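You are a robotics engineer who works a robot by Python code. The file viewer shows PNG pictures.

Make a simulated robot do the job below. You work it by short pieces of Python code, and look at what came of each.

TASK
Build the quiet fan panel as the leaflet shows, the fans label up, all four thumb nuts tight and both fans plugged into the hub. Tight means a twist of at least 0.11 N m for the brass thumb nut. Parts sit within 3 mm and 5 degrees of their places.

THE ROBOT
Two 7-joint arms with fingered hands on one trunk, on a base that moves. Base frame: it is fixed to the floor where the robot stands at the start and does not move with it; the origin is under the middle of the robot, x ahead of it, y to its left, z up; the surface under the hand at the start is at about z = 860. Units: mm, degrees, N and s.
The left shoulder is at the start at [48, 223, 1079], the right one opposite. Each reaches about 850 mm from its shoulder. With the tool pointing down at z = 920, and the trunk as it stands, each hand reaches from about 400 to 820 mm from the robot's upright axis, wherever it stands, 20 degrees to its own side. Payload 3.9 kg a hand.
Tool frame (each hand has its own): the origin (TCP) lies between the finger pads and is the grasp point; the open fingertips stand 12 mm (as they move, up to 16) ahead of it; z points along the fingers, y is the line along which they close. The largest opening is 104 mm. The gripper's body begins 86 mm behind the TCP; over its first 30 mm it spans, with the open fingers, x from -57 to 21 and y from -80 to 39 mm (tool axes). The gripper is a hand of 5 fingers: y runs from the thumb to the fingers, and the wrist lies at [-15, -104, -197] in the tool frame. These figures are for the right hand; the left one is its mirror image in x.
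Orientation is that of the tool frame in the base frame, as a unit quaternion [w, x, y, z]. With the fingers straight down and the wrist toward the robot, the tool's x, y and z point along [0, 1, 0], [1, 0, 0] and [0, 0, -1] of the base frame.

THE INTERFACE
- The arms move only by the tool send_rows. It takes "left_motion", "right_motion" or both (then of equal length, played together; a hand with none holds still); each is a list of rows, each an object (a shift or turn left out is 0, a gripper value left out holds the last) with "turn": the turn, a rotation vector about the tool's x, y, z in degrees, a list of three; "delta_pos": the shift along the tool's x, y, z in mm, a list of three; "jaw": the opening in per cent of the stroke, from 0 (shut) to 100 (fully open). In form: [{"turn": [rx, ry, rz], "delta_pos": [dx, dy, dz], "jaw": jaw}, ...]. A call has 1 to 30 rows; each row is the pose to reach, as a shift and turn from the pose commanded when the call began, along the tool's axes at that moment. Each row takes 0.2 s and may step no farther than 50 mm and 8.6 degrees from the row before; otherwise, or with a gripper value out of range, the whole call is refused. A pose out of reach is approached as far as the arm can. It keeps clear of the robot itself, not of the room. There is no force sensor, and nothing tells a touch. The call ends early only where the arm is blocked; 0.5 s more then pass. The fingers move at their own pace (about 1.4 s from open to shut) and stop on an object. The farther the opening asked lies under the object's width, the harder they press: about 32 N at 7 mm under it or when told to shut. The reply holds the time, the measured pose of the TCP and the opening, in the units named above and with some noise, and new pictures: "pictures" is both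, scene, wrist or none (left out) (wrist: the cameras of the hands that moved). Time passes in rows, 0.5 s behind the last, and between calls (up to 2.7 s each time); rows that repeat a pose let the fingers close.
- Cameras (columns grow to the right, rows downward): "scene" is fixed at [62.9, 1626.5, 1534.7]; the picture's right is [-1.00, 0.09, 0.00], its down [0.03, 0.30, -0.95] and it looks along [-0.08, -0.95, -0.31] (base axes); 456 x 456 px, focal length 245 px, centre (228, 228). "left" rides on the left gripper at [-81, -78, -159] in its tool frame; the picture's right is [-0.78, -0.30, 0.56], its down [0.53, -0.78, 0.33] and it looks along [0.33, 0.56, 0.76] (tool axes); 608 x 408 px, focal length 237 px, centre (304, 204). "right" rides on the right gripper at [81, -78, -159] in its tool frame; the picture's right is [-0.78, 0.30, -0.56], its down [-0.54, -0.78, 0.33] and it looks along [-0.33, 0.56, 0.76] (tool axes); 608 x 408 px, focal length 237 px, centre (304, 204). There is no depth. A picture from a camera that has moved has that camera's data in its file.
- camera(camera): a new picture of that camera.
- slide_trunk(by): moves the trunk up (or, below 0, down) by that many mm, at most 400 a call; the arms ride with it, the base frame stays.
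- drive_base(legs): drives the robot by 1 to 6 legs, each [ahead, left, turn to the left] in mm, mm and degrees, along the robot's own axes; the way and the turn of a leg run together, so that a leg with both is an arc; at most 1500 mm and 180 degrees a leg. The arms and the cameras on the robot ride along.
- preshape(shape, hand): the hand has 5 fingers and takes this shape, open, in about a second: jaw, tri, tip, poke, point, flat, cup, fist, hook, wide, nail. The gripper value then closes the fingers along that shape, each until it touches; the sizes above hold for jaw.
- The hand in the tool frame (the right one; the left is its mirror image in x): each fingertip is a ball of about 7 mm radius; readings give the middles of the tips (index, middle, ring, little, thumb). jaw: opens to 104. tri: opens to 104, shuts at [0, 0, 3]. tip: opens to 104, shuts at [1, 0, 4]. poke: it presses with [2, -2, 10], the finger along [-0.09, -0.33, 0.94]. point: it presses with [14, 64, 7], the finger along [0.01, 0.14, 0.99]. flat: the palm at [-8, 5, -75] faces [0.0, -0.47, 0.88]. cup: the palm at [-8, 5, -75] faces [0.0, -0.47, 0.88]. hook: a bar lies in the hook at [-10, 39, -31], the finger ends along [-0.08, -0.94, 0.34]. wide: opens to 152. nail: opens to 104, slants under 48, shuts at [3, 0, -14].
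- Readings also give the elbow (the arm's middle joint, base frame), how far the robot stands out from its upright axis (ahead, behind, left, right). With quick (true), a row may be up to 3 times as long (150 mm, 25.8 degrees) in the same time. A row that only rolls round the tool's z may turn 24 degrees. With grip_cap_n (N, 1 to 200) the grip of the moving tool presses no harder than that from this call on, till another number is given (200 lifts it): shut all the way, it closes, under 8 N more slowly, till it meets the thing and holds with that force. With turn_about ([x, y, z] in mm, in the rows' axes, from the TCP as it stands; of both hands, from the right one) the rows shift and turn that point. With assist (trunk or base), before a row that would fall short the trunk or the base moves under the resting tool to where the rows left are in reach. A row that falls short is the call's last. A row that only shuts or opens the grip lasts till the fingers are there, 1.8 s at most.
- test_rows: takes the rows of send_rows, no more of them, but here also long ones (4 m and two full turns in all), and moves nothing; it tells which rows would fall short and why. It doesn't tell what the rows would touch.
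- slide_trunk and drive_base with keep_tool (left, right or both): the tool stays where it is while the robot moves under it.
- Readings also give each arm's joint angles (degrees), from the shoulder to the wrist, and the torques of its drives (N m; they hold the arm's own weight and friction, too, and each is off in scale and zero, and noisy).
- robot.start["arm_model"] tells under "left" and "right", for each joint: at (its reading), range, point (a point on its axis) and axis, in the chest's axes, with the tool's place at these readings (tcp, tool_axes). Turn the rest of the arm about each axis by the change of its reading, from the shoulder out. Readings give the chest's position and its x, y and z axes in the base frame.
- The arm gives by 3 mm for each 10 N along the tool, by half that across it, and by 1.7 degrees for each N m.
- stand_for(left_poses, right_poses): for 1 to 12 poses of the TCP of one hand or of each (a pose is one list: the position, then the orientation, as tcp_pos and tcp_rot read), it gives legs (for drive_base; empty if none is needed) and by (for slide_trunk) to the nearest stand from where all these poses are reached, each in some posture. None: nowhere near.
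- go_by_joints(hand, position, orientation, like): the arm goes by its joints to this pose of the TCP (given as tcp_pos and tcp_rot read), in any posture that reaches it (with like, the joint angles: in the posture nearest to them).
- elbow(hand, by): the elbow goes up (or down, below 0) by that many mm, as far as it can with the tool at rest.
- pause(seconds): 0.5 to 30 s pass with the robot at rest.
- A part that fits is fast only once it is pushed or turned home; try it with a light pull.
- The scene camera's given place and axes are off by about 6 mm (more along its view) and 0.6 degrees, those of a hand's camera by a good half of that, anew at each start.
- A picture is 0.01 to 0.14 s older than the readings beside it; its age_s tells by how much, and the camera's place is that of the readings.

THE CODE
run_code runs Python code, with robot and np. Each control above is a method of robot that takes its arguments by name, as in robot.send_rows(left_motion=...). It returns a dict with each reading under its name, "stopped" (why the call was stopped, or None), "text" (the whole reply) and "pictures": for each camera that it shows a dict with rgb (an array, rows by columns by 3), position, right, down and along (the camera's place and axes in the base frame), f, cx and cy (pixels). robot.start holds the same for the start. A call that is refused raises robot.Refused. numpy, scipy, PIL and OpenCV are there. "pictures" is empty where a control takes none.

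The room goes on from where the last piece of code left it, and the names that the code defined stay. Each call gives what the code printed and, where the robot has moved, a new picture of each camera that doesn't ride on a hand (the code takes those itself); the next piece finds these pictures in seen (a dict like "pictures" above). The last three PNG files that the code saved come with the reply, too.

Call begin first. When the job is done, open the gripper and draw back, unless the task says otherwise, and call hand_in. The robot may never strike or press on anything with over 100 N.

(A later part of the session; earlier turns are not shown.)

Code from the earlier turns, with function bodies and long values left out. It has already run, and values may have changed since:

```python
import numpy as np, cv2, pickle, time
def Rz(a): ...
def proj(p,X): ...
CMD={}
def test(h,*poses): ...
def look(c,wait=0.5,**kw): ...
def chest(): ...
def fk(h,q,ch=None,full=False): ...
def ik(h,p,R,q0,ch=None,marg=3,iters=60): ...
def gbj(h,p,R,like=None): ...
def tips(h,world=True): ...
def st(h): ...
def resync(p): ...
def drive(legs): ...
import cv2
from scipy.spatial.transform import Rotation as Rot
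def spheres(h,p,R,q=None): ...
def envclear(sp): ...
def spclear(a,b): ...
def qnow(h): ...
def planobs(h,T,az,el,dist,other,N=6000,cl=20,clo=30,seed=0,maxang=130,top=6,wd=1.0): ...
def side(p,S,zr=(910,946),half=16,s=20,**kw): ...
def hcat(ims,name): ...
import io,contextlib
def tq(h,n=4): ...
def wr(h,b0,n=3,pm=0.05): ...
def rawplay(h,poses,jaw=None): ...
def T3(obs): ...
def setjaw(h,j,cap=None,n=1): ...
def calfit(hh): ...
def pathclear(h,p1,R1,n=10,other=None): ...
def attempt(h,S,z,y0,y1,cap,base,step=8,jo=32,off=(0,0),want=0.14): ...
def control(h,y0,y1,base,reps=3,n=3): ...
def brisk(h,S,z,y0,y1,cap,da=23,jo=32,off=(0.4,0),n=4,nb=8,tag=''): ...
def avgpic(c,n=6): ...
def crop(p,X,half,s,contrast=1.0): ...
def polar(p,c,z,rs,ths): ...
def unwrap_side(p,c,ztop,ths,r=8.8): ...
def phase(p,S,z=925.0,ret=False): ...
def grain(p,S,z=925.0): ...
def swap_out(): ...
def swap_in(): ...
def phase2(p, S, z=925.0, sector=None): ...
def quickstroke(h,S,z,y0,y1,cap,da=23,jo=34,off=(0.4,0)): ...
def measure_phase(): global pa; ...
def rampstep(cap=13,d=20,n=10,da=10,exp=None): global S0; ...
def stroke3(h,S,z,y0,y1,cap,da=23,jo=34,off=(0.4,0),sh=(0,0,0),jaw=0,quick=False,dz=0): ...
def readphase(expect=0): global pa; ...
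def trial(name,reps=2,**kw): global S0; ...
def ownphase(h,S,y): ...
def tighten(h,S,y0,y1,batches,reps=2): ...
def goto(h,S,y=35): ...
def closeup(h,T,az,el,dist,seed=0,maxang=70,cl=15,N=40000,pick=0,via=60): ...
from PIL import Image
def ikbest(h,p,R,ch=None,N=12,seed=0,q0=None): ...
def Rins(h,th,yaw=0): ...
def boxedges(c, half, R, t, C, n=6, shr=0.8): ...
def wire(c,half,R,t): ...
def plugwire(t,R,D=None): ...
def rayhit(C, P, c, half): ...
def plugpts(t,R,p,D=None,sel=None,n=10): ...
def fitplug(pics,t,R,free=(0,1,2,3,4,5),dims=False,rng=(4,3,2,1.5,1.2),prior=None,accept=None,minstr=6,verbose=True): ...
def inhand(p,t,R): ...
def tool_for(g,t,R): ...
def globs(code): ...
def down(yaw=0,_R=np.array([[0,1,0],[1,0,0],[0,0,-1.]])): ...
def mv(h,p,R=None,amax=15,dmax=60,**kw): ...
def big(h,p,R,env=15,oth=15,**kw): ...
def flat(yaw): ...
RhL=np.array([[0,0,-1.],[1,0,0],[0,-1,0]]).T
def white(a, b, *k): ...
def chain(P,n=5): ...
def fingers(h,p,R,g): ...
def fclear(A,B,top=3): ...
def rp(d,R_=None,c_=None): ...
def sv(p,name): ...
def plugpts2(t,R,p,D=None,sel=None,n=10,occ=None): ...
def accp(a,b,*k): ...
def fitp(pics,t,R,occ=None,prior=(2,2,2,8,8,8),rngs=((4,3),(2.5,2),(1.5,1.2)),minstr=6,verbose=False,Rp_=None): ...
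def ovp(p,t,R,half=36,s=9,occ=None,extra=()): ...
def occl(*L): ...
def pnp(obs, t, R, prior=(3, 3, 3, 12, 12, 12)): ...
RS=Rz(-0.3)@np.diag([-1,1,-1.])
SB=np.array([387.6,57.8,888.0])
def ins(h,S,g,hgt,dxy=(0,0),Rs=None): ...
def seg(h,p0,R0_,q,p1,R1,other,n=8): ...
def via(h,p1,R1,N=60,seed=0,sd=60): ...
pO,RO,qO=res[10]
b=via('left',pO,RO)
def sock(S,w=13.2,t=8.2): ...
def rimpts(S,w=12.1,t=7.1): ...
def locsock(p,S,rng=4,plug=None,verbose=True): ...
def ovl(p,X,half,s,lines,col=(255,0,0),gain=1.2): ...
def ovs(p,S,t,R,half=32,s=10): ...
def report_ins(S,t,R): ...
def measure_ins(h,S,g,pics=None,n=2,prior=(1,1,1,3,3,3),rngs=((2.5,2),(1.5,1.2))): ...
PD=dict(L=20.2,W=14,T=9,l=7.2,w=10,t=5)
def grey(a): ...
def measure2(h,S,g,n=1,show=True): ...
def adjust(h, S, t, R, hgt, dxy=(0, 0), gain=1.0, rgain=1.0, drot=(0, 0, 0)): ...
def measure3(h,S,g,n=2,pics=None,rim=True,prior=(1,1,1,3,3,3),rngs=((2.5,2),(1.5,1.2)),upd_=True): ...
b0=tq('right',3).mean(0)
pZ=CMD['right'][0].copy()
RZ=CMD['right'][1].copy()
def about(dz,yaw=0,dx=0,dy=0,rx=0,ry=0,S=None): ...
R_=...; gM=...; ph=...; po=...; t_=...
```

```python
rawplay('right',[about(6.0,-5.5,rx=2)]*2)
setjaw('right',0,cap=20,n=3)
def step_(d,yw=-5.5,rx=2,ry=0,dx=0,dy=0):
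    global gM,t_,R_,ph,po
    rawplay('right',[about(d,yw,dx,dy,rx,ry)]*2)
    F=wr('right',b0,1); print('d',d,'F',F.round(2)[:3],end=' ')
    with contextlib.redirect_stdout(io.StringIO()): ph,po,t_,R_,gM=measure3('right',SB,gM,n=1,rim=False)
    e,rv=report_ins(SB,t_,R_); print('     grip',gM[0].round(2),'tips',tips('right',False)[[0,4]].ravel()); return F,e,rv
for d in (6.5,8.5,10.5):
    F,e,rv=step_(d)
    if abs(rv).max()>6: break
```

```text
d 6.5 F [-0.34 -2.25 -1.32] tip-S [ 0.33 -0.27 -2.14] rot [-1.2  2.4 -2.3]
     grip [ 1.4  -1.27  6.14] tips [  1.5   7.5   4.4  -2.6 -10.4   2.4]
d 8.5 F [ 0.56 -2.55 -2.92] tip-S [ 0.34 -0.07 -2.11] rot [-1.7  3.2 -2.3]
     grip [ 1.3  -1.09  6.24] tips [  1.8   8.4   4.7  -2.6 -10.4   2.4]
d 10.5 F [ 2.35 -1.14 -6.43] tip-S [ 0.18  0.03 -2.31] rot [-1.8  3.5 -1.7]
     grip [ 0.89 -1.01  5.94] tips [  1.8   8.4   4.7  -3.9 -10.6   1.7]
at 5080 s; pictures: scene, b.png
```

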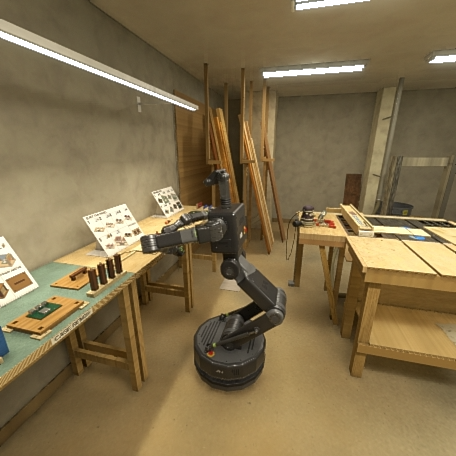

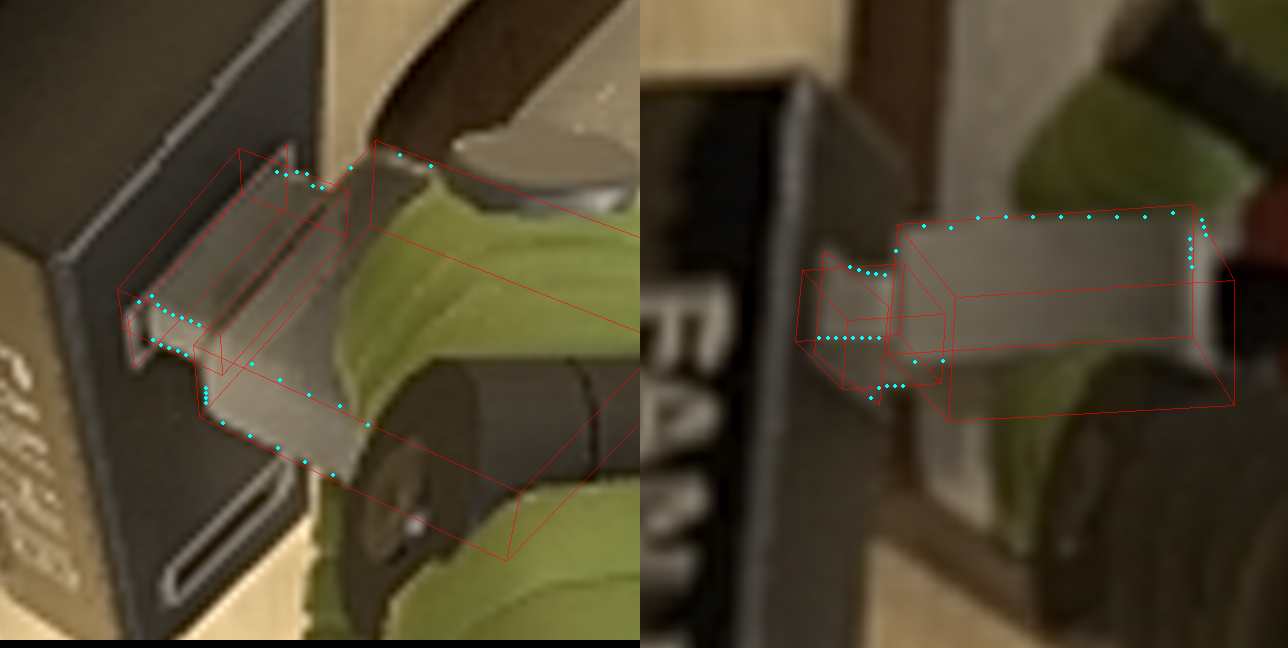

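```python
F,e,rv=step_(11.5,yw=-4.5,dx=-1.5,dy=-0.4)
if abs(rv).max()<6: F,e,rv=step_(13,yw=-4.5,dx=-2.0,dy=-0.5)
```

```text
d 11.5 F [-0.9  -3.75 -4.96] tip-S [-0.   -0.12 -3.18] rot [-2.2  1.8 -1.3]
     grip [ 0.62 -0.81  6.04] tips [  0.8   7.3   5.4  -3.9 -10.6   1.7]
d 13 F [ 0.06 -2.7  -7.99] tip-S [-0.28 -0.19 -3.85] rot [-2.9  0.3  4.3]
     grip [ 0.42 -0.53  5.58] tips [ 0.8  7.3  5.4 -3.3 -9.1  1.6]
at 5084 s; pictures: scene, b.png
```

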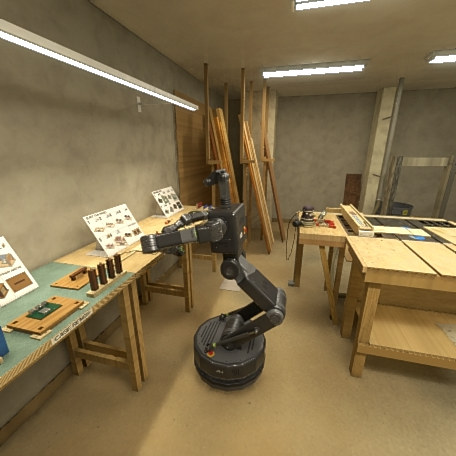

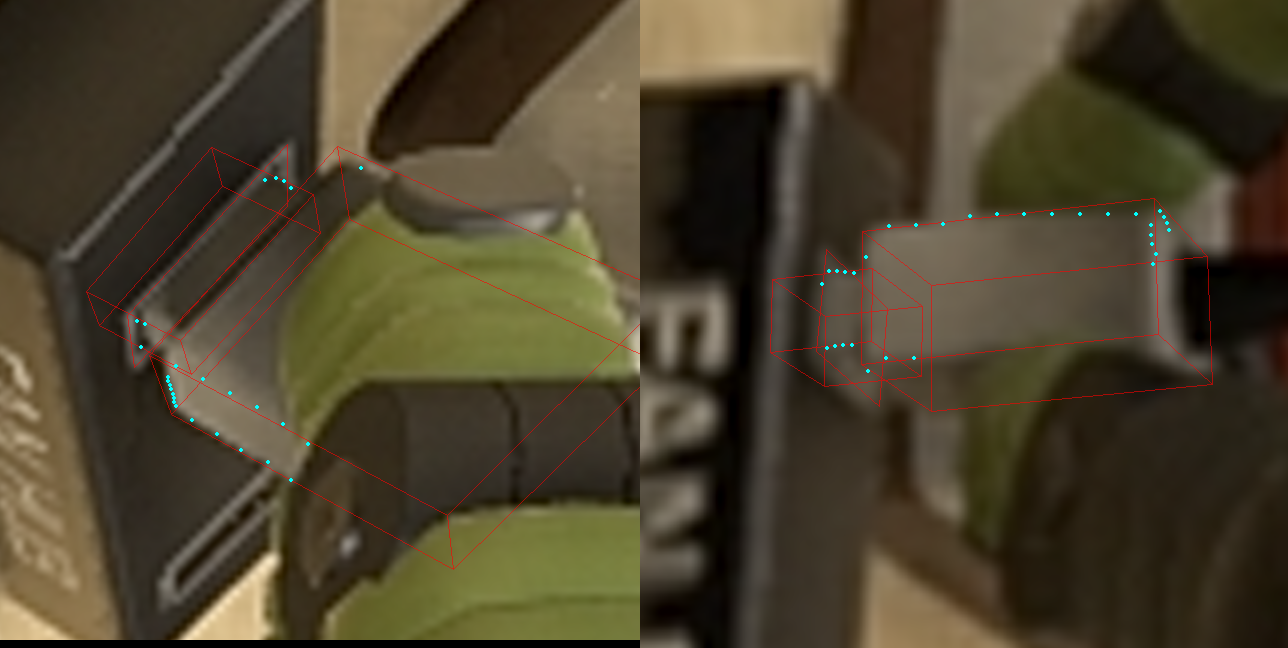

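```python
for d in (14.5,16,17.5):
    F,e,rv=step_(d,yw=-5,dx=-2.0,dy=-0.5,rx=3)
    if abs(rv[:2]).max()>6 or F[2]<-15: break
```

```text
d 14.5 F [-0.23 -2.87 -5.44] tip-S [-0.06  0.52 -6.37] rot [0.5 1.3 2.1]
     grip [ 0.5  -0.76  5.56] tips [ 0.8  7.3  5.4 -4.7 -9.9  1.5]
d 16 F [ 0.14 -3.21 -7.22] tip-S [-0.01  0.55 -6.87] rot [0.9 0.  2.4]
     grip [ 0.47 -0.64  5.29] tips [ 0.8  7.3  5.4 -3.8 -8.6  2.3]
d 17.5 F [-0.84 -2.86 -7.75] tip-S [-0.15  0.66 -6.92] rot [0.5 0.8 2.8]
     grip [ 0.22 -0.53  5.37] tips [ 0.8  7.3  5.4 -3.8 -8.6  2.3]
at 5090 s; pictures: scene, b.png
```

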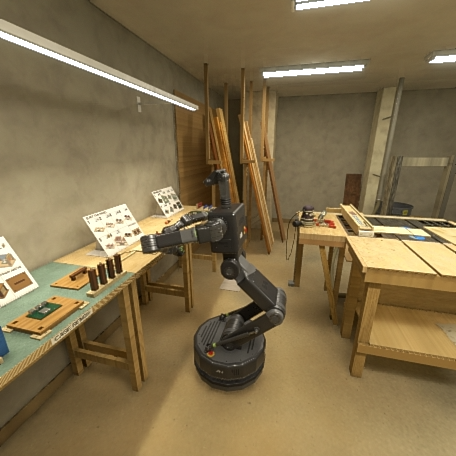

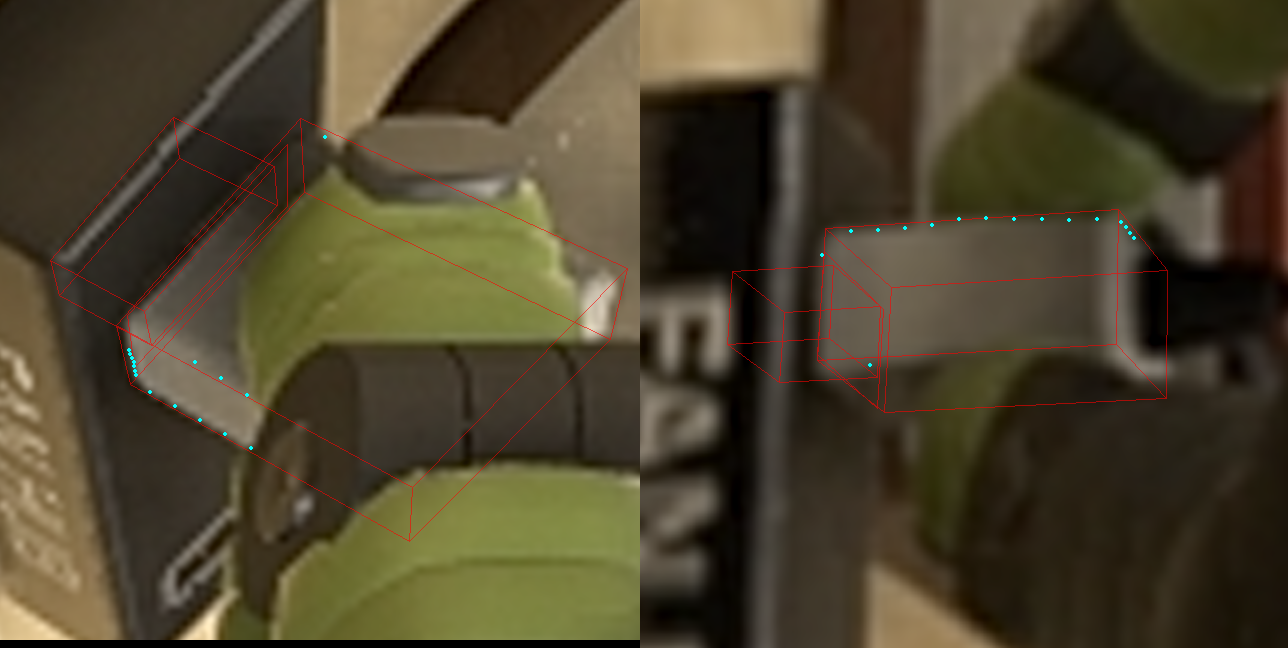

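```python
for d in (19,20.5):
    F,e,rv=step_(d,yw=-5,dx=-2.0,dy=0.3,rx=3)
    if abs(rv[:2]).max()>6 or F[2]<-14: break
```

```text
d 19 F [-0.52 -1.88 -9.11] tip-S [-0.38  0.65 -5.96] rot [ 1.4  1.9 -1.3]
     grip [-0.63 -0.68  4.44] tips [ 0.8  7.3  5.4 -3.8 -8.6  2.3]
d 20.5 F [  0.2   -1.23 -11.78] tip-S [-0.21  0.61 -6.03] rot [ 0.7  0.7 -0.2]
     grip [-0.83 -0.54  4.43] tips [ 0.8  7.3  5.4 -5.3 -8.9  1.8]
at 5094 s; pictures: scene, b.png
```

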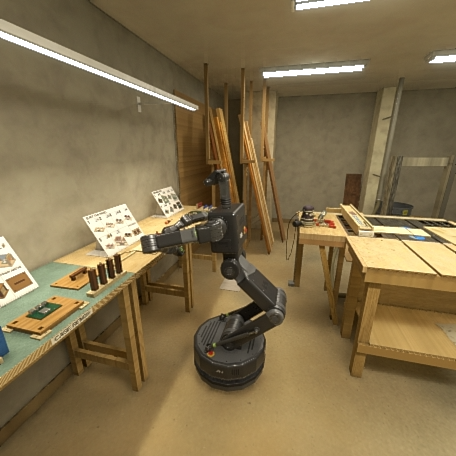

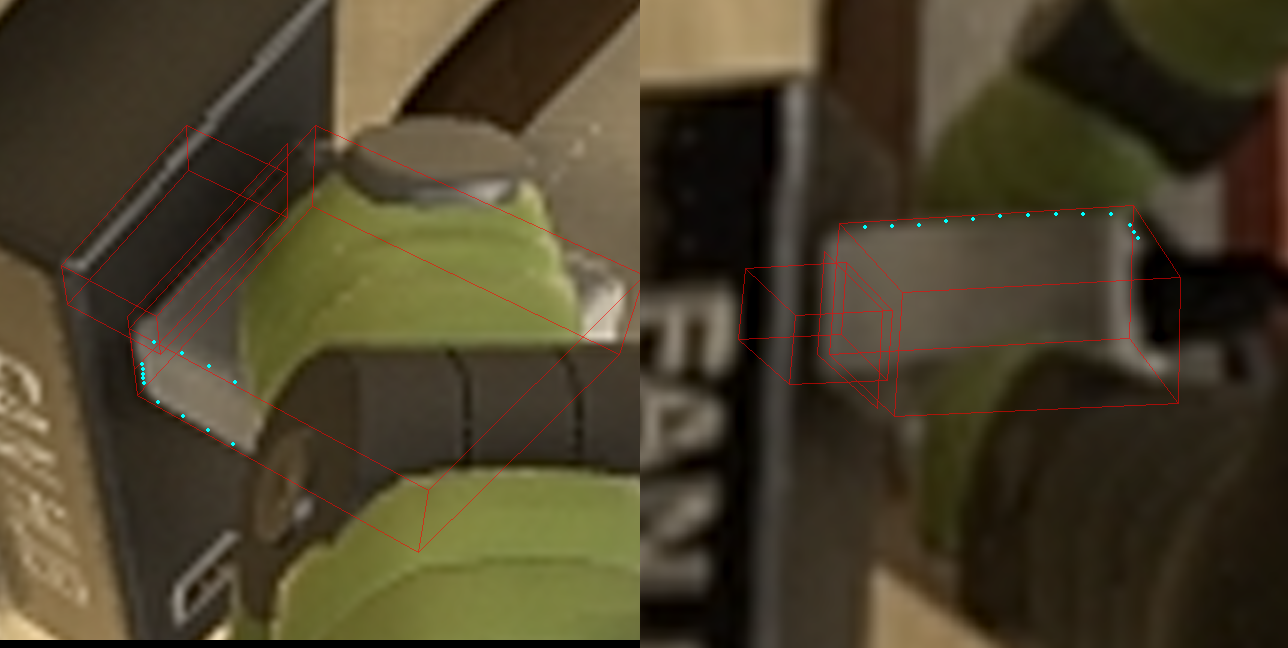

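```python
pP=look('right',0,verbose=False); pPl=look('left',0,verbose=False)
for d in (17,15,13.5,12.3,11.2,10.2,9.2):
    rawplay('right',[about(d,-5,-2.0,0.6,3)]*2)
    F=wr('right',b0,2); print(d,F[:3].round(2))
    if F[2]>2.7: break
p1=look('right',0,verbose=False); p2=look('left',0,verbose=False)
def fixcrop(p,uv,half,s,gain=1.3):
    u,v=uv; us=u+(np.arange(2*half*s)+0.5)/s-half-0.5; vs=v+(np.arange(2*half*s)+0.5)/s-half-0.5
    U,V=np.meshgrid(us,vs); out=cv2.remap(p['rgb'].astype(np.float32),U.astype(np.float32),V.astype(np.float32),cv2.INTER_CUBIC)
    return Image.fromarray(np.clip(255*(np.clip(out,0,255)/255)**(1/gain),0,255).astype(np.uint8))
uv=proj(pPl,SB+[0,0,5])
hcat([fixcrop(pPl,uv,40,8),fixcrop(p2,uv,40,8)],'a.png')
hcat([ovl(pP,SB+[0,0,8],27,12,[],gain=1.5),ovl(p1,SB+[0,0,8],27,12,[],gain=1.5)],'b.png')
```

```text
17 [ 0.53 -1.79 -7.48]
15 [ 0.53 -1.29 -4.28]
13.5 [-1.01 -2.8  -2.03]
12.3 [-1.46 -3.53 -0.76]
11.2 [-1.33 -3.19 -0.55]
10.2 [-0.92 -3.97  3.01]
at 5103 s; pictures: scene, a.png, b.png
```

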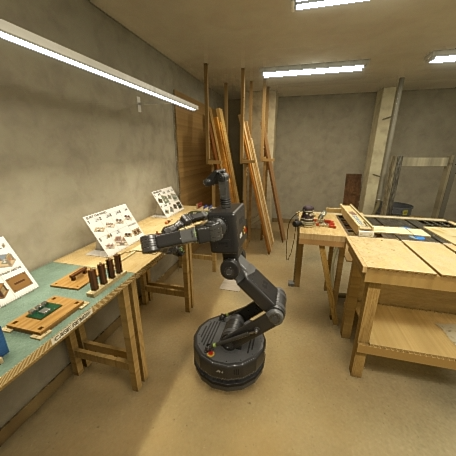

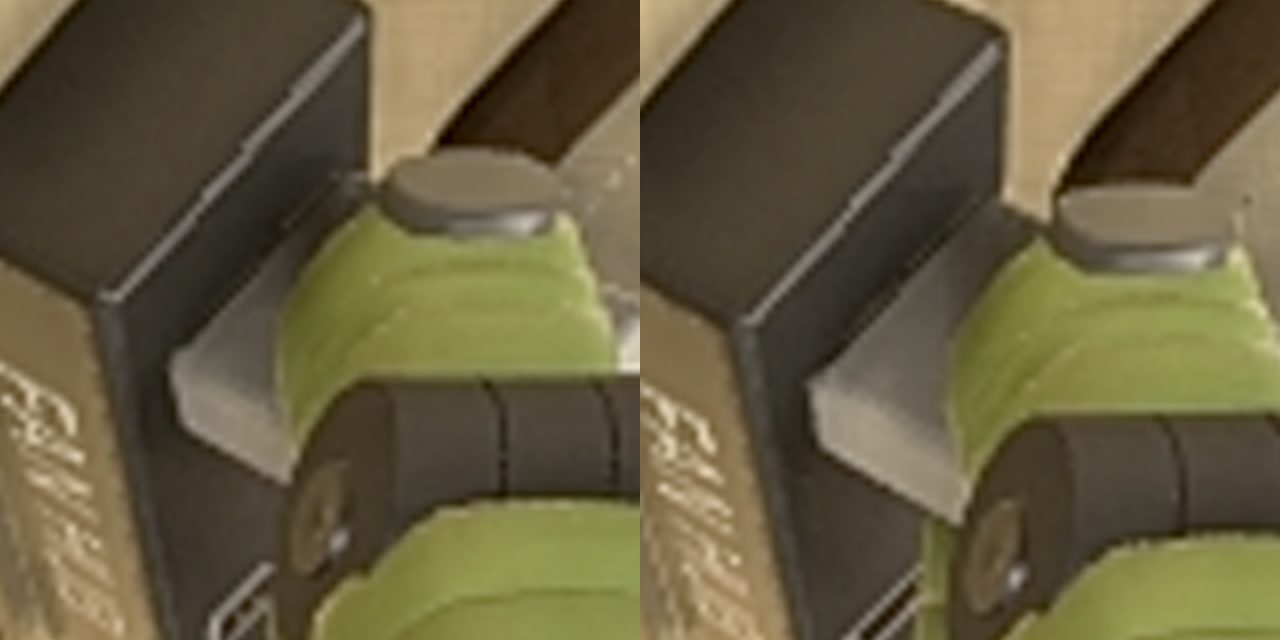

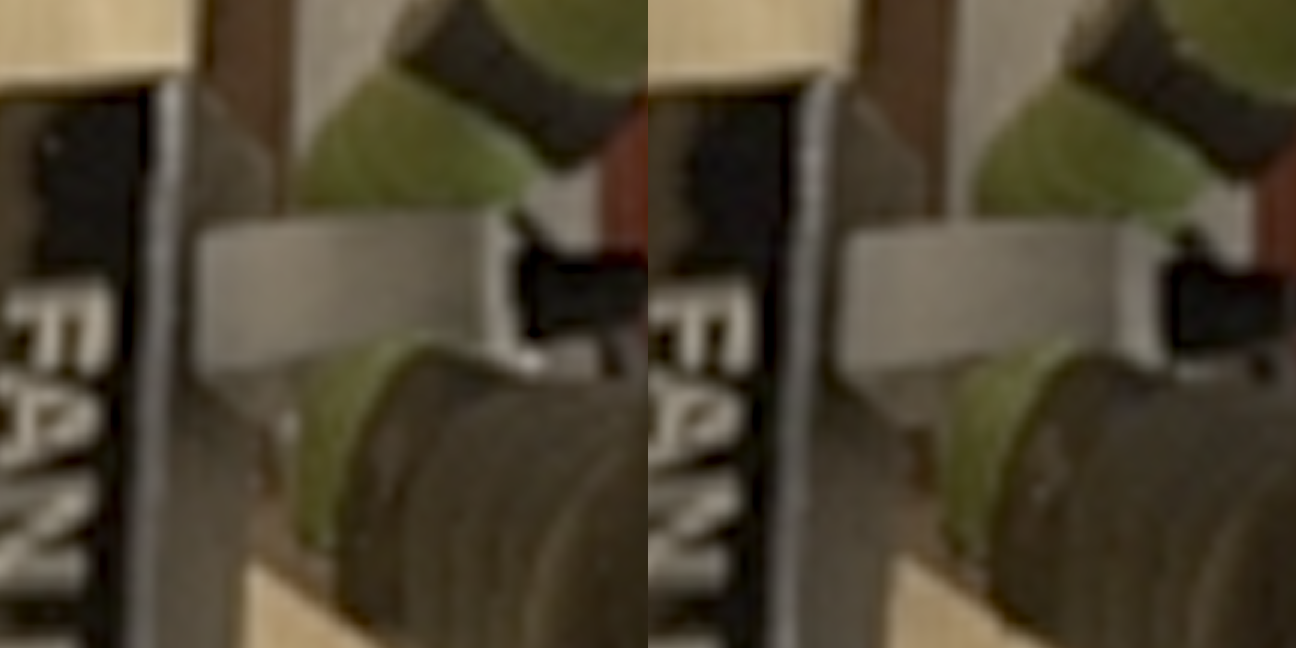

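```python
for d,dy in ((13,1.6),(17,1.8),(20,1.8),(15,1.8),(12.5,2.0)):
    rawplay('right',[about(d,-5,-1.6,dy,3)]*2)
    F=wr('right',b0,1); print(d,F[:3].round(2))
setjaw('right',20,n=3); st('right')
p1=look('right',0,verbose=False); resync(p1)
pr_,Rr_=CMD['right']
rawplay('right',[(pr_-Rr_[:,2]*d+[-0.2*d,0,0],Rr_) for d in (2,5,9,14,20,28,36)])
pl=avgpic('left',2); pr=avgpic('right',2); sv(pl,'a.png'); sv(pr,'c.png')
tH=SB+[0,0,PD['L']/2]
hcat([ovl(pl,SB+[0,0,10],40,8,plugwire(tH,RS)),ovl(pr,SB+[0,0,10],27,12,plugwire(tH,RS))],'b.png')
```

```text
13 [-0.13 -1.66 -1.43]
17 [ 1.56  0.56 -8.03]
20 [  0.55  -0.02 -11.31]
15 [ 1.15 -0.76 -4.52]
12.5 [ 0.11 -0.74 -2.29]
right t 5110.0 pos [383.66  59.29 904.3 ] err [-0.68  0.03  1.33] [-0.03  0.16 -0.07] gap 21.7 q [72, 52, -78, 117, 43, -34, -7] elb [93, -319, 1036]
at 5114 s; pictures: scene, a.png, c.png, b.png
```

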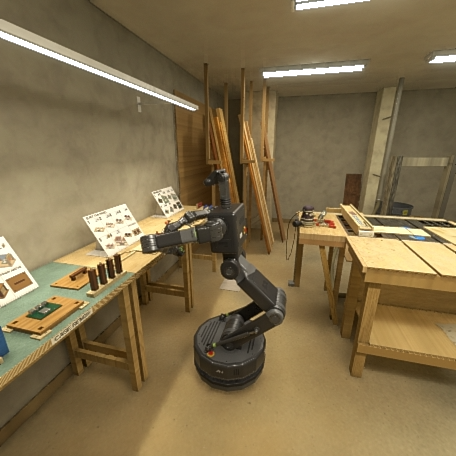

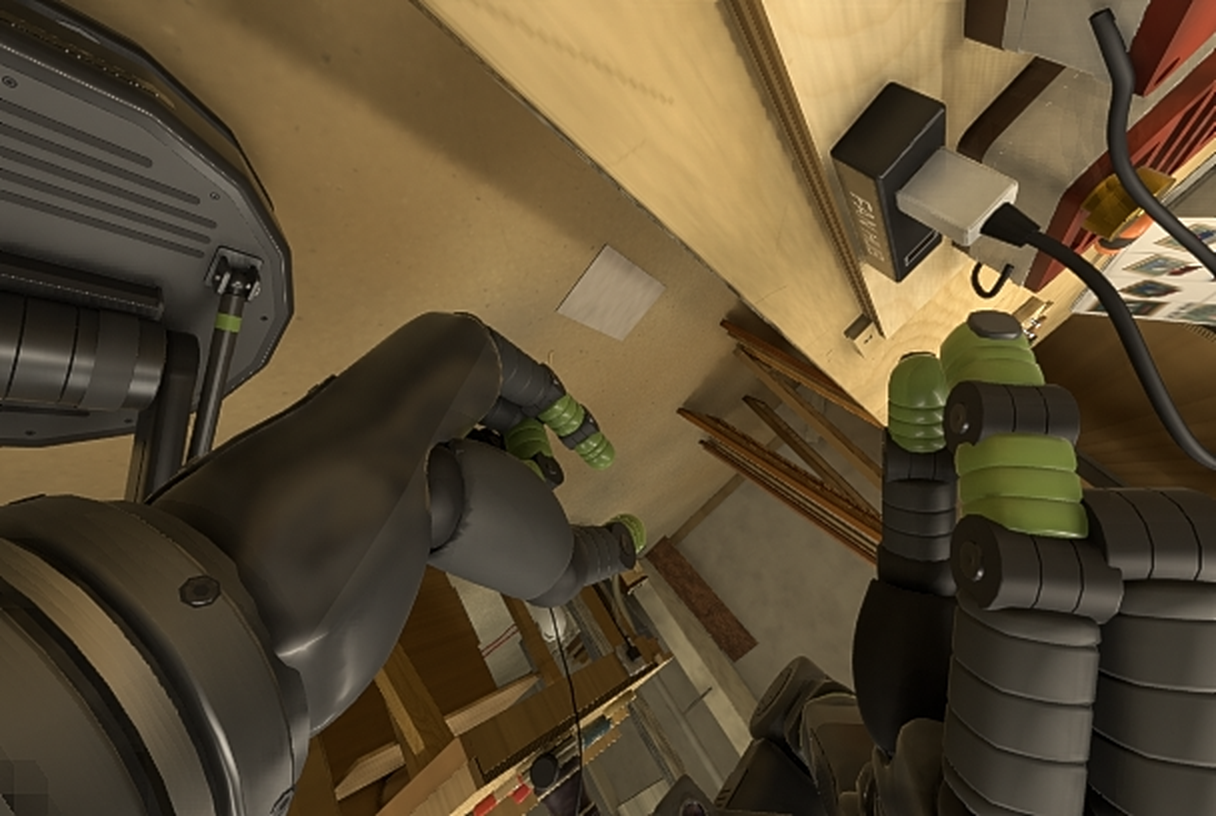

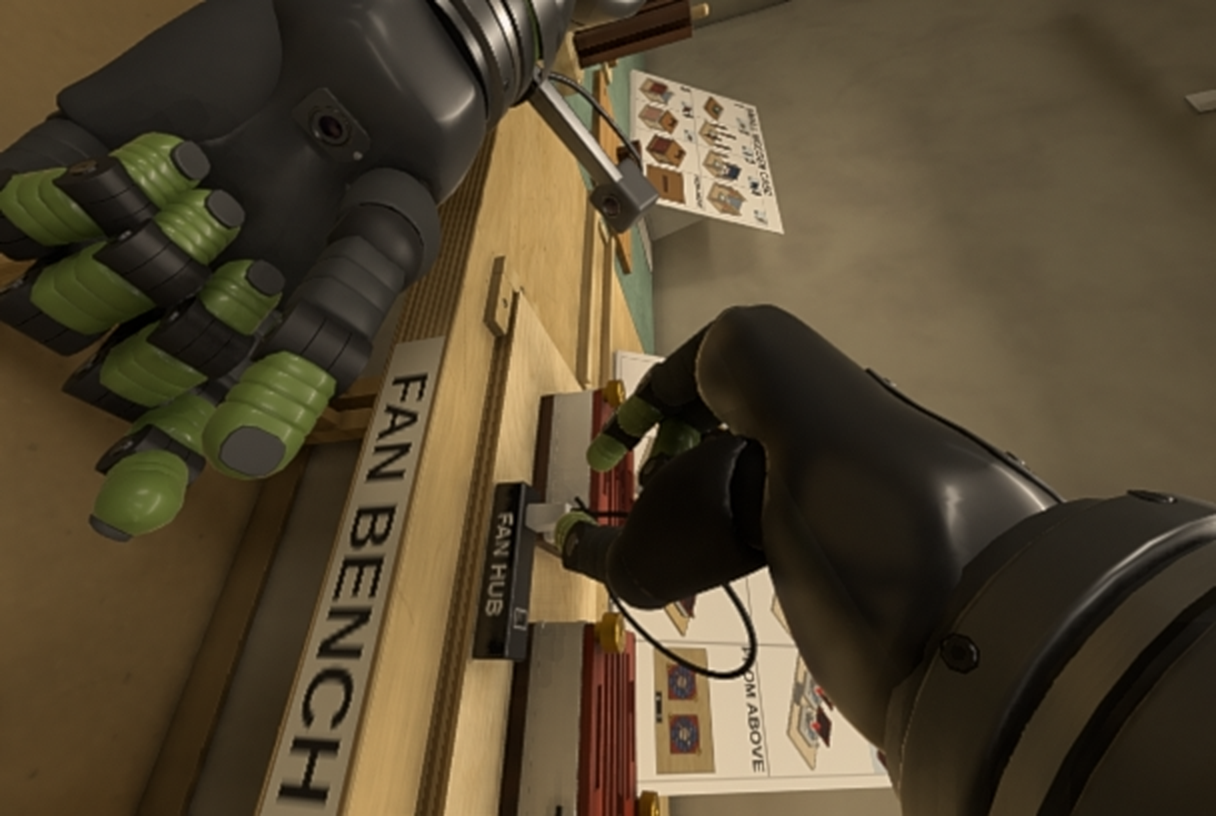

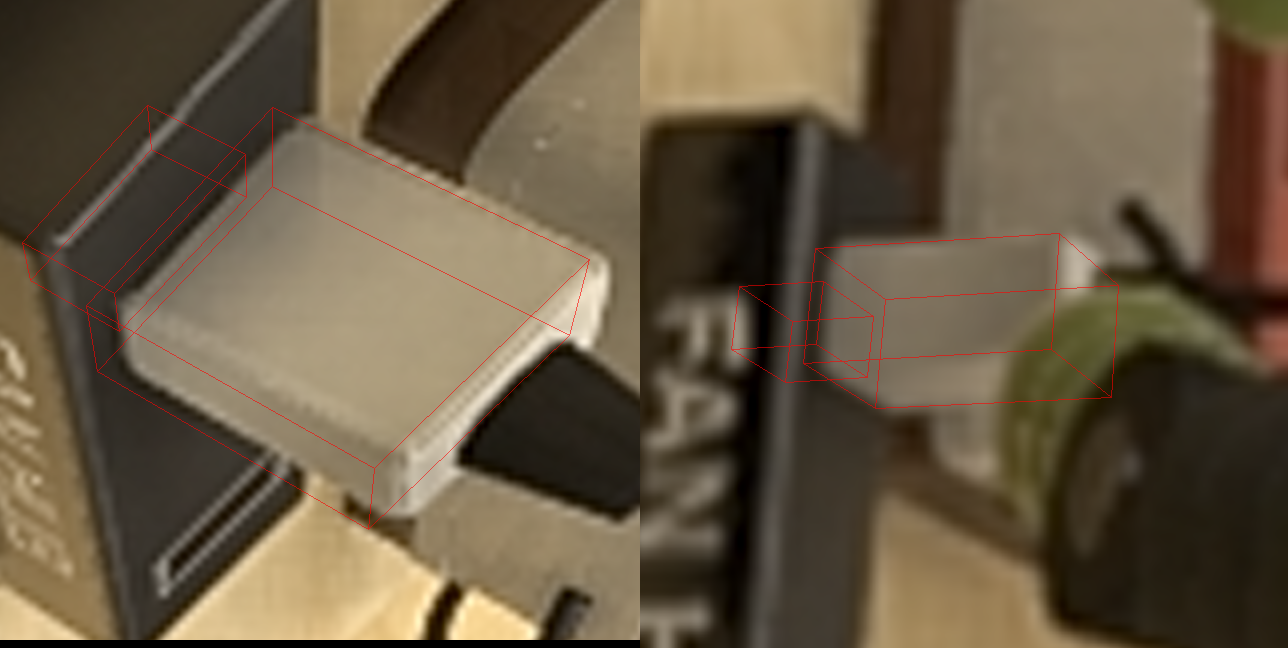

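```python
resync(pr)
big('right',CMD['right'][0]+[-35,-10,60],CMD['right'][1],env=-5,oth=20)
big('right',[340,-130,1070],Rz(-20)@Rins('right',25),env=15,oth=20)
oth=spheres('right',*CMD['right'],qnow('right'))
res=planobs('left',SB+[0,0,1],(125,200),(0,4),(80,130),oth,N=30000,cl=15,clo=50,maxang=60,top=8,wd=0.7)
for k,(p_,R_,q_) in enumerate(res): print(k,end=' '); pathclear('left',p_,R_)
```

```text
path env 3 other 64 ok True
right t 5115.0 pos [318.01  47.85 991.3 ] err [-1.67 -0.13  0.58] [ 0.03 -0.03 -0.08] gap 22.8 q [80, 59, -71, 134, 52, -46, -3] elb [74, -346, 1077]
path env 70 other 84 ok True
right t 5116.8 pos [ 337.92 -131.98 1068.6 ] err [-2.08 -1.98 -1.4 ] [0.12 0.06 0.03] gap 22.8 q [98, 70, -68, 111, 99, -70, -36] elb [17, -376, 1132]
0 p [325. -59. 957.] z [ 0.48 -0.59  0.65] D 110 az 143 el 4 uv 164 -144 ang 52 q [ 46.   9. -74.  98. 146.  19.  84.] cl 15 94 elb [114. 406. 872.]
1 p [302. -63. 905.] z [ 0.36 -0.77  0.53] D 119 az 142 el 2 uv 188 -128 ang 37 q [ 58.  13. -91.  98. 147.  25.  84.] cl 18 142 elb [155. 428. 920.]
2 p [298. -63. 861.] z [ 0.38 -0.87  0.32] D 124 az 146 el 4 uv 235 -106 ang 32 q [  76.    9. -112.  100.  160.   37.   89.] cl 21 184 elb [ 204.  405. 1003.]
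3 p [320. -63. 953.] z [ 0.47 -0.57  0.68] D 113 az 147 el 0 uv 183 -147 ang 53 q [ 41.   7. -71.  96. 141.  18.  82.] cl 15 96 elb [ 95. 393. 855.]
4 p [298. -49. 924.] z [ 0.27 -0.72  0.64] D 125 az 137 el 2 uv 133 -147 ang 40 q [ 44.  14. -76.  98. 136.  13.  76.] cl 17 132 elb [105. 432. 869.]
5 p [292. -52. 885.] z [ 0.42 -0.83  0.36] D 128 az 139 el 3 uv 227 -67 ang 36 q [  74.   14. -106.  104.  161.   29.   95.] cl 23 166 elb [196. 435. 995.]
6 p [295. -59. 904.] z [ 0.45 -0.78  0.44] D 127 az 142 el 2 uv 232 -85 ang 40 q [ 66.  14. -97. 103. 159.  27.  92.] cl 26 146 elb [178. 434. 958.]
7 p [306. -54. 895.] z [ 0.5  -0.78  0.36] D 126 az 139 el 3 uv 211 -51 ang 42 q [  77.   13. -107.  103.  161.   32.  105.] cl 20 153 elb [ 204.  424. 1011.]
15 cands
0 path env 9 other 94 ok True
1 path env 16 other 142 ok True
2 path env 21 other 184 ok True
3 path env 10 other 96 ok True
4 path env 15 other 132 ok True
5 path env 16 other 166 ok True
6 path env 15 other 146 ok True
7 path env 15 other 153 ok True
at 5117 s; pictures: scene
```

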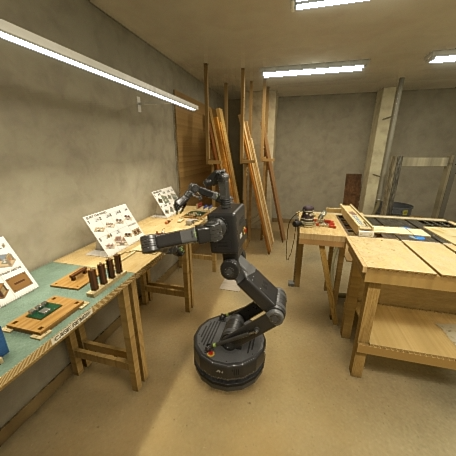

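```python
pBack=CMD['left']
p_,R_,q_=res[2]
big('left',p_+[-8,0,0],R_,step=15)
pg=avgpic('left',3); print(pg['position'],pg['nloc']); sv(pg,'a.png')
I,eu=side(pg,SB,zr=(880,916),half=20,s=24,grid=0); hcat([I],'b.png')
big('left',*pBack,step=15)
```

```text
path env 26 other 185 ok True
left t 5119.1 pos [289.22 -61.92 859.4 ] err [-0.55  1.36 -1.22] [ 0.23 -0.18 -0.04] gap 24.3 q [80, 7, -118, 101, 157, 40, 98] elb [212, 392, 1029]
[278.29 128.32 900.43] 0
path env 26 other 185 ok True
left t 5122.6 pos [250.4   36.55 872.3 ] err [-0.92  1.93 -3.72] [ 0.21  0.19 -0.11] gap 24.3 q [85, 30, -113, 106, 142, -7, 94] elb [185, 520, 1061]
at 5123 s; pictures: scene, a.png, b.png
```

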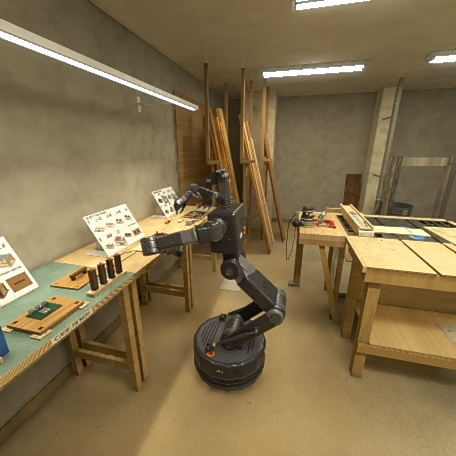

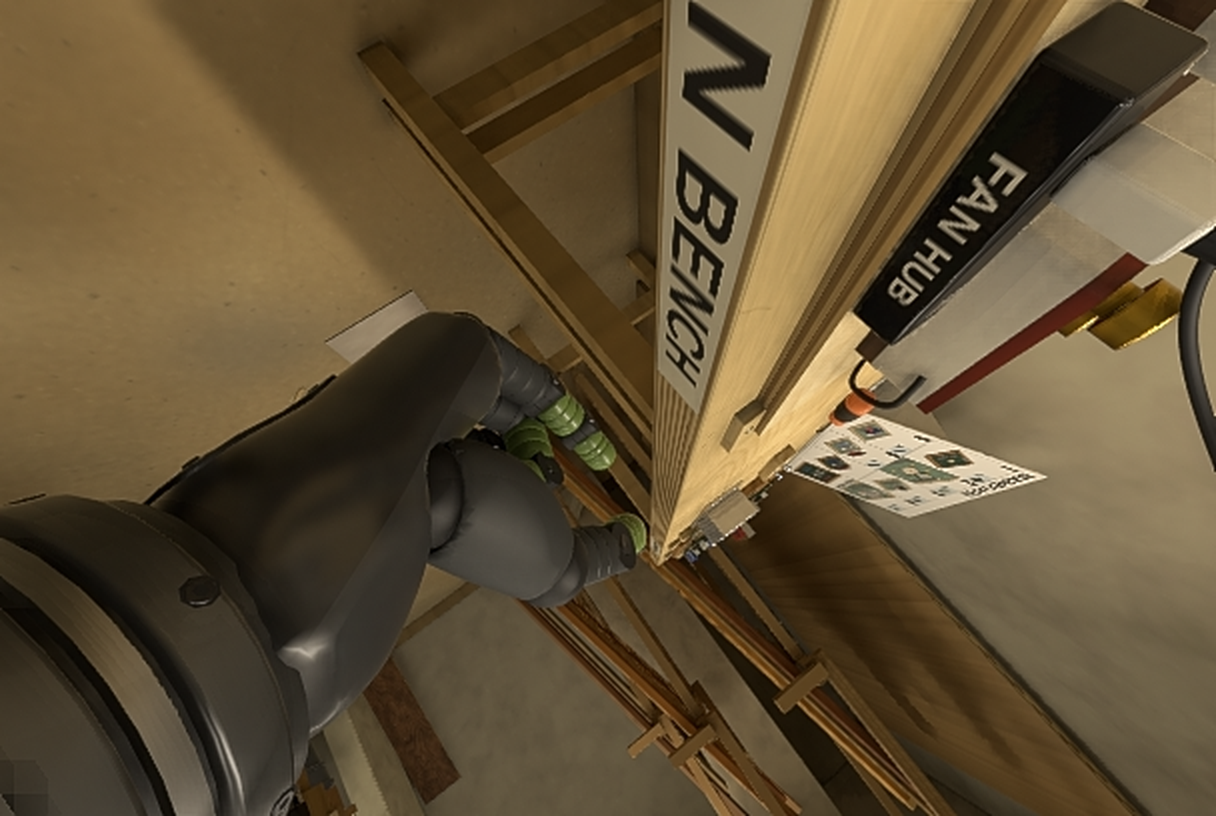

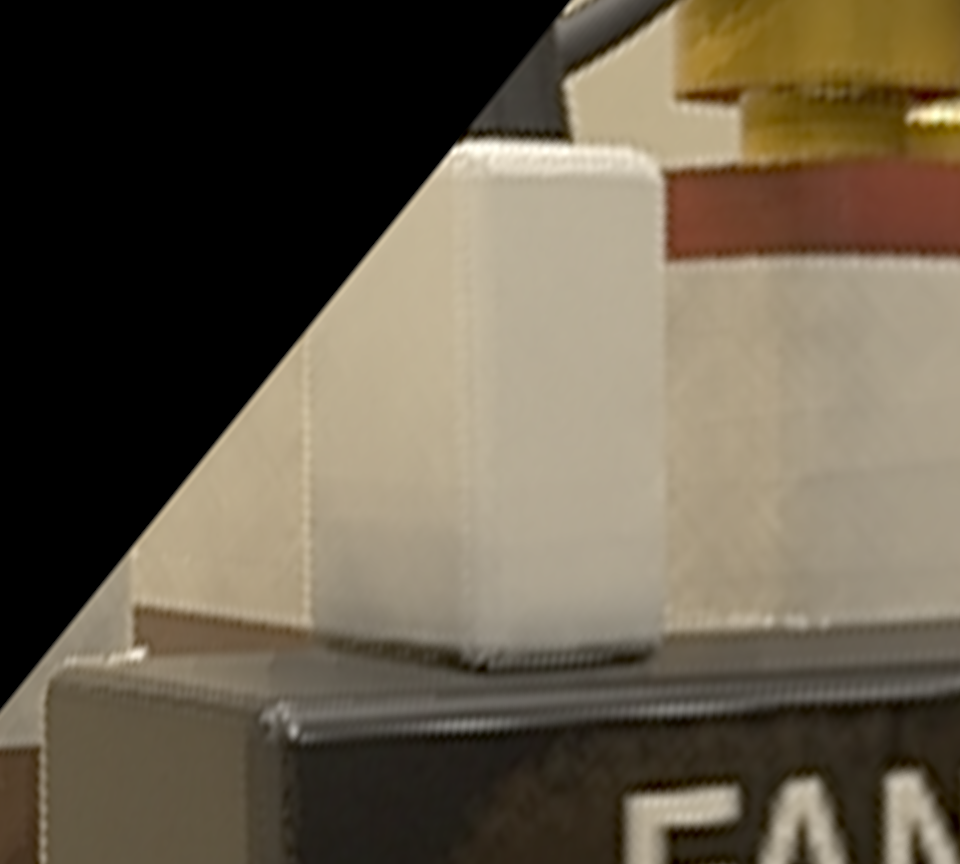

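```python
big('left',[205,105,975],b[2] if isinstance(b,tuple) else RO,step=25)
big('left',[330,250,1020],RhL,step=25)
pathclear('left',np.array([420,330,1080.]),down(-30))
print(test('left',([420,330,1080.],down(-30))))
```

```text
path env 41 other 224 ok True
left t 5124.7 pos [203.49 104.92 972.8 ] err [-1.51 -0.08 -2.2 ] [ 0.33 -0.03  0.12] gap 24.3 q [109, 36, -138, 138, 141, 45, 57] elb [162, 557, 1173]
path env 75 other 229 ok True
left t 5127.0 pos [ 328.54  250.79 1017.1 ] err [-1.46  0.79 -2.9 ] [ 0.36 -0.05  0.3 ] gap 24.3 q [98, 66, -117, 119, 84, 22, 85] elb [41, 666, 1118]
path env 81 other 306 ok False
left hand would fall short: row 1 (row 1: joint 3, 7 at its end (1 is at the shoulder); short by 48.0 mm and 35.0 degrees; another posture of the arm reaches the last pose; with assist the robot looks for a place from which the rows are in reach)
left fingertips at the last pose, as now bent (base frame): [[518.0, 152.0, 1075.0], [510.0, 175.0, 1126.0], [521.0, 188.0, 1134.0], [528.0, 195.0, 1141.0], [494.0, 181.0, 1076.0]]
at 5127 s; pictures: scene
```

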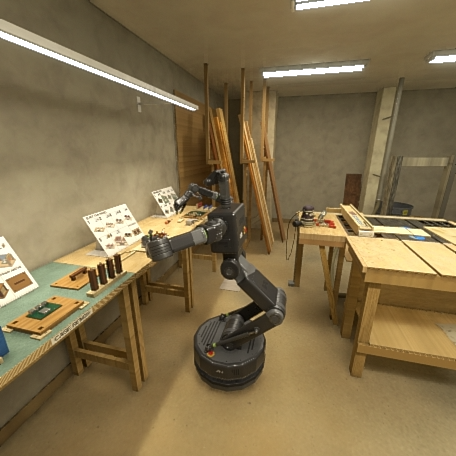

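```python
big('left',[380,300,1100],RhL,step=30)
q1,ok=ik('left',np.array([430,330,1110.]),down(-30),[97,55,-62,86,77,-84,18]); q0=qnow('left'); oth=spheres('right',*CMD['right'],qnow('right'))
E=[]
for t in np.linspace(0,1,11):
    qq=q0*(1-t)+q1*t; P_,Rr_=fk('left',qq); sp=spheres('left',P_,Rr_,qq); E.append((envclear(sp),spclear(sp,oth)))
print(ok,q1,np.min(E,0)); assert np.min(E)>50
gbj('left',[430,330,1110.],down(-30),like=q1)
big('right',[380,-130,1090],down(40))
drive([[20,-215,0]]); print(chest())
pl=look('left'); pr=look('right',0); sv(pl,'a.png'); sv(pr,'b.png')
```

```text
path env 70 other 306 ok True
left t 5128.2 pos [ 378.29  299.76 1097.  ] err [-1.71 -0.24 -3.  ] [ 0.47 -0.03  0.19] gap 24.3 q [120, 66, -128, 109, 55, 22, 128] elb [35, 663, 1171]
True [ 99.65  40.19 -62.27  85.7   81.34 -85.39  14.64] [ 73.68 338.55]
None
left t 5131.3 pos [ 430.85  330.49 1109.8 ] err [ 0.85  0.49 -0.2 ] [-0.07  0.09 -0.12] gap 24.3 q [98, 40, -60, 86, 80, -86, 14] elb [153, 570, 1149]
path env 149 other 347 ok True
right t 5133.0 pos [ 378.98 -130.77 1089.3 ] err [-1.02 -0.77 -0.7 ] [-0.05  0.25 -0.21] gap 22.8 q [103, 59, -70, 92, 99, -79, -5] elb [75, -345, 1154]
None [-139.8, -21.7, -20.6]
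pic 1743 loc 30 / 32 med 0.13 corr [ 0.01 -0.52  0.39  0.04  0.02 -0.01]
pic 1744 loc 97 / 103 med 0.09 corr [-0.26  0.9   0.29  0.01  0.03  0.01]
left t 5135.7 pos [ 449.71  109.09 1110.3 ] err [-0.32 -0.92  0.38] [ 0.01 -0.05  0.01] gap 24.3 q [98, 40, -60, 86, 80, -86, 14] elb [175, 348, 1146]
right t 5135.7 pos [ 395.12 -351.14 1089.4 ] err [-1.33 -0.58  0.65] [ 0.01  0.08 -0.02] gap 22.8 q [103, 59, -70, 92, 99, -79, -5] elb [90, -567, 1153]
(array([-124.8 ,  -69.37, 1124.5 ]), array([[ 1.  ,  0.01,  0.09],
       [-0.01,  1.  , -0.  ],
       [-0.09,  0.  ,  1.  ]]))
pic 1745 loc 95 / 101 med 0.09 corr [-0.17  0.73  0.27  0.    0.02  0.01]
pic 1746 loc 32 / 34 med 0.14 corr [ 0.13 -0.42  0.32  0.03  0.02 -0.02]
at 5136 s; pictures: scene, a.png, b.png
```

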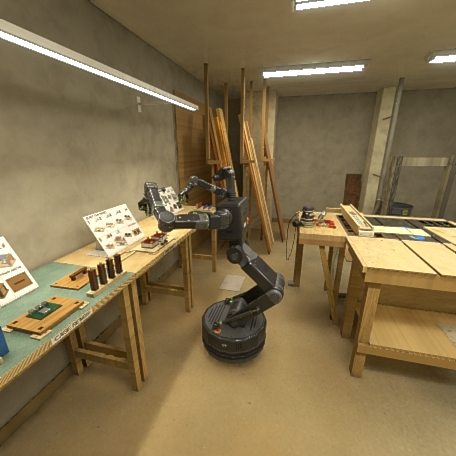

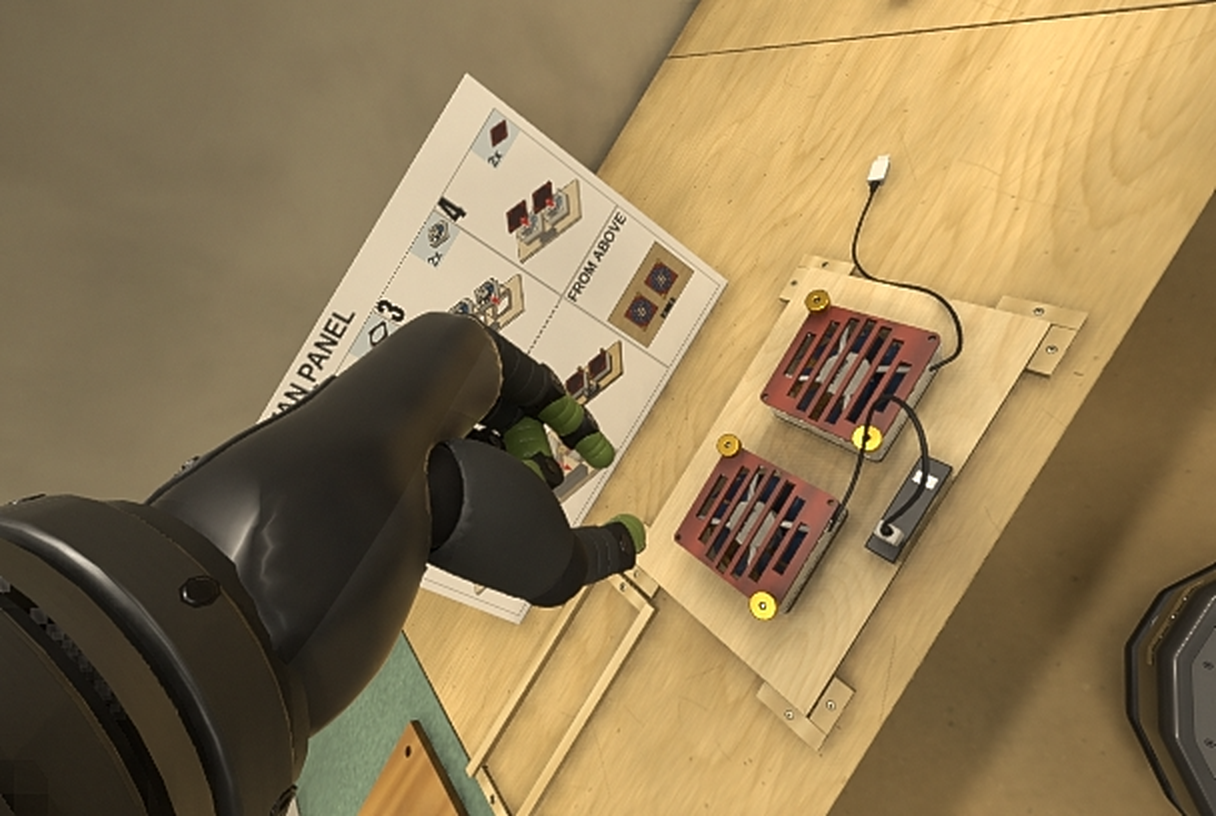

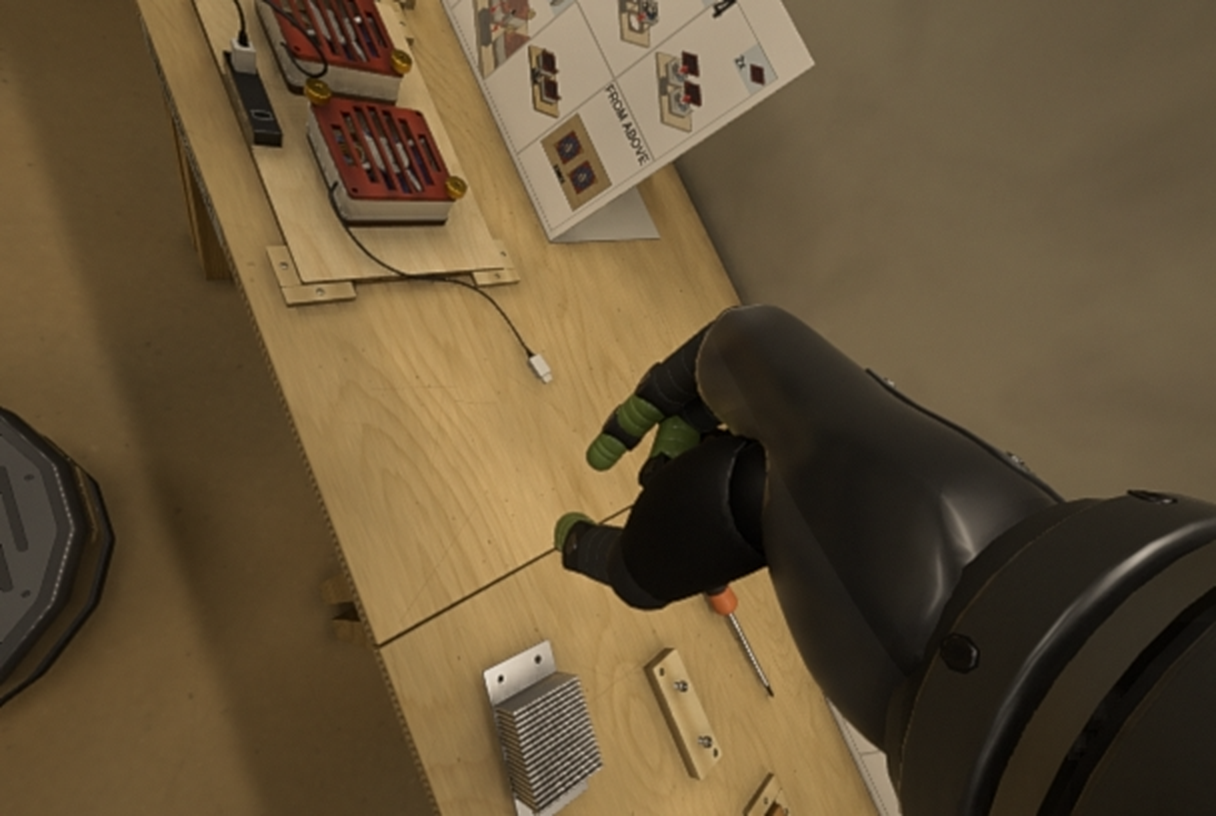

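```python
P1=T3([(pl,878,169),(pr,538,365)]); P2=T3([(pl,885,154),(pr,549,380)]); P3=T3([(pl,875,186),(pr,529,352)]); print(P1,P2,P3)
yA=np.degrees(np.arctan2(*(P2-P3)[[1,0]])); print(yA)
tA,RAp=fitplug([pl,pr],[P1[0],P1[1],865.3],flat(yA),free=(0,1,5),rng=(3,2,1.5,1.2),accept=white); yA=np.degrees(np.arctan2(RAp[1,2],RAp[0,2])); print(tA,yA)
hcat([ovl(pl,tA,20,16,plugwire(tA,RAp)),ovl(pr,tA,20,16,plugwire(tA,RAp))],'b.png')
RhR=np.array([[0,0,1.],[1,0,0],[0,1,0]]).T; print(np.linalg.det(RhR))
for h_,p_,R_ in (('right',tA+[0,0,7],down(yA+90)),('right',[400,-95,1005],RhR),('left',[398,-88,1015],Rz(7)@Rins('left',40)),('left',[386,14,905],Rins('left',40))):
    b=ikbest(h_,p_,R_,N=6); print(h_,'-' if b is None else 'm%.0f e%s q%s'%(b[2],b[3].round(-1).astype(int),b[1].round(0).astype(int)))
print(T3([(pl,885,399),(pr,312,77)]))
```

```text
[ 545.61 -229.46  871.21] [ 549.37 -246.61  870.42] [ 541.68 -214.13  869.43]
-76.67761653702804
fit [ 1.76 -0.37  3.74] n [63, 61] med 0.29 inl 0.61 sd [0.11 0.12 0.58]
fit [ 0.09 -0.12  0.48] n [58, 62] med 0.25 inl 0.72 sd [0.12 0.13 0.6 ]
[ 547.46 -229.95  865.3 ] -72.46304538399636
1.0
right m53 e[ 200 -440 1050] q[ 80  30 -72  69  61 -60  21]
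right m37 e[ 100 -530 1000] q[ 62  49 -71 107 124   2  34]
left m33 e[ 210  300 1150] q[101  30 -87 111  59 -55  -4]
left m26 e[ 140  390 1100] q[ 91  50 -96 118  57 -36 -20]
[414.69  -9.37 952.17]
at 5136 s; pictures: b.png
```

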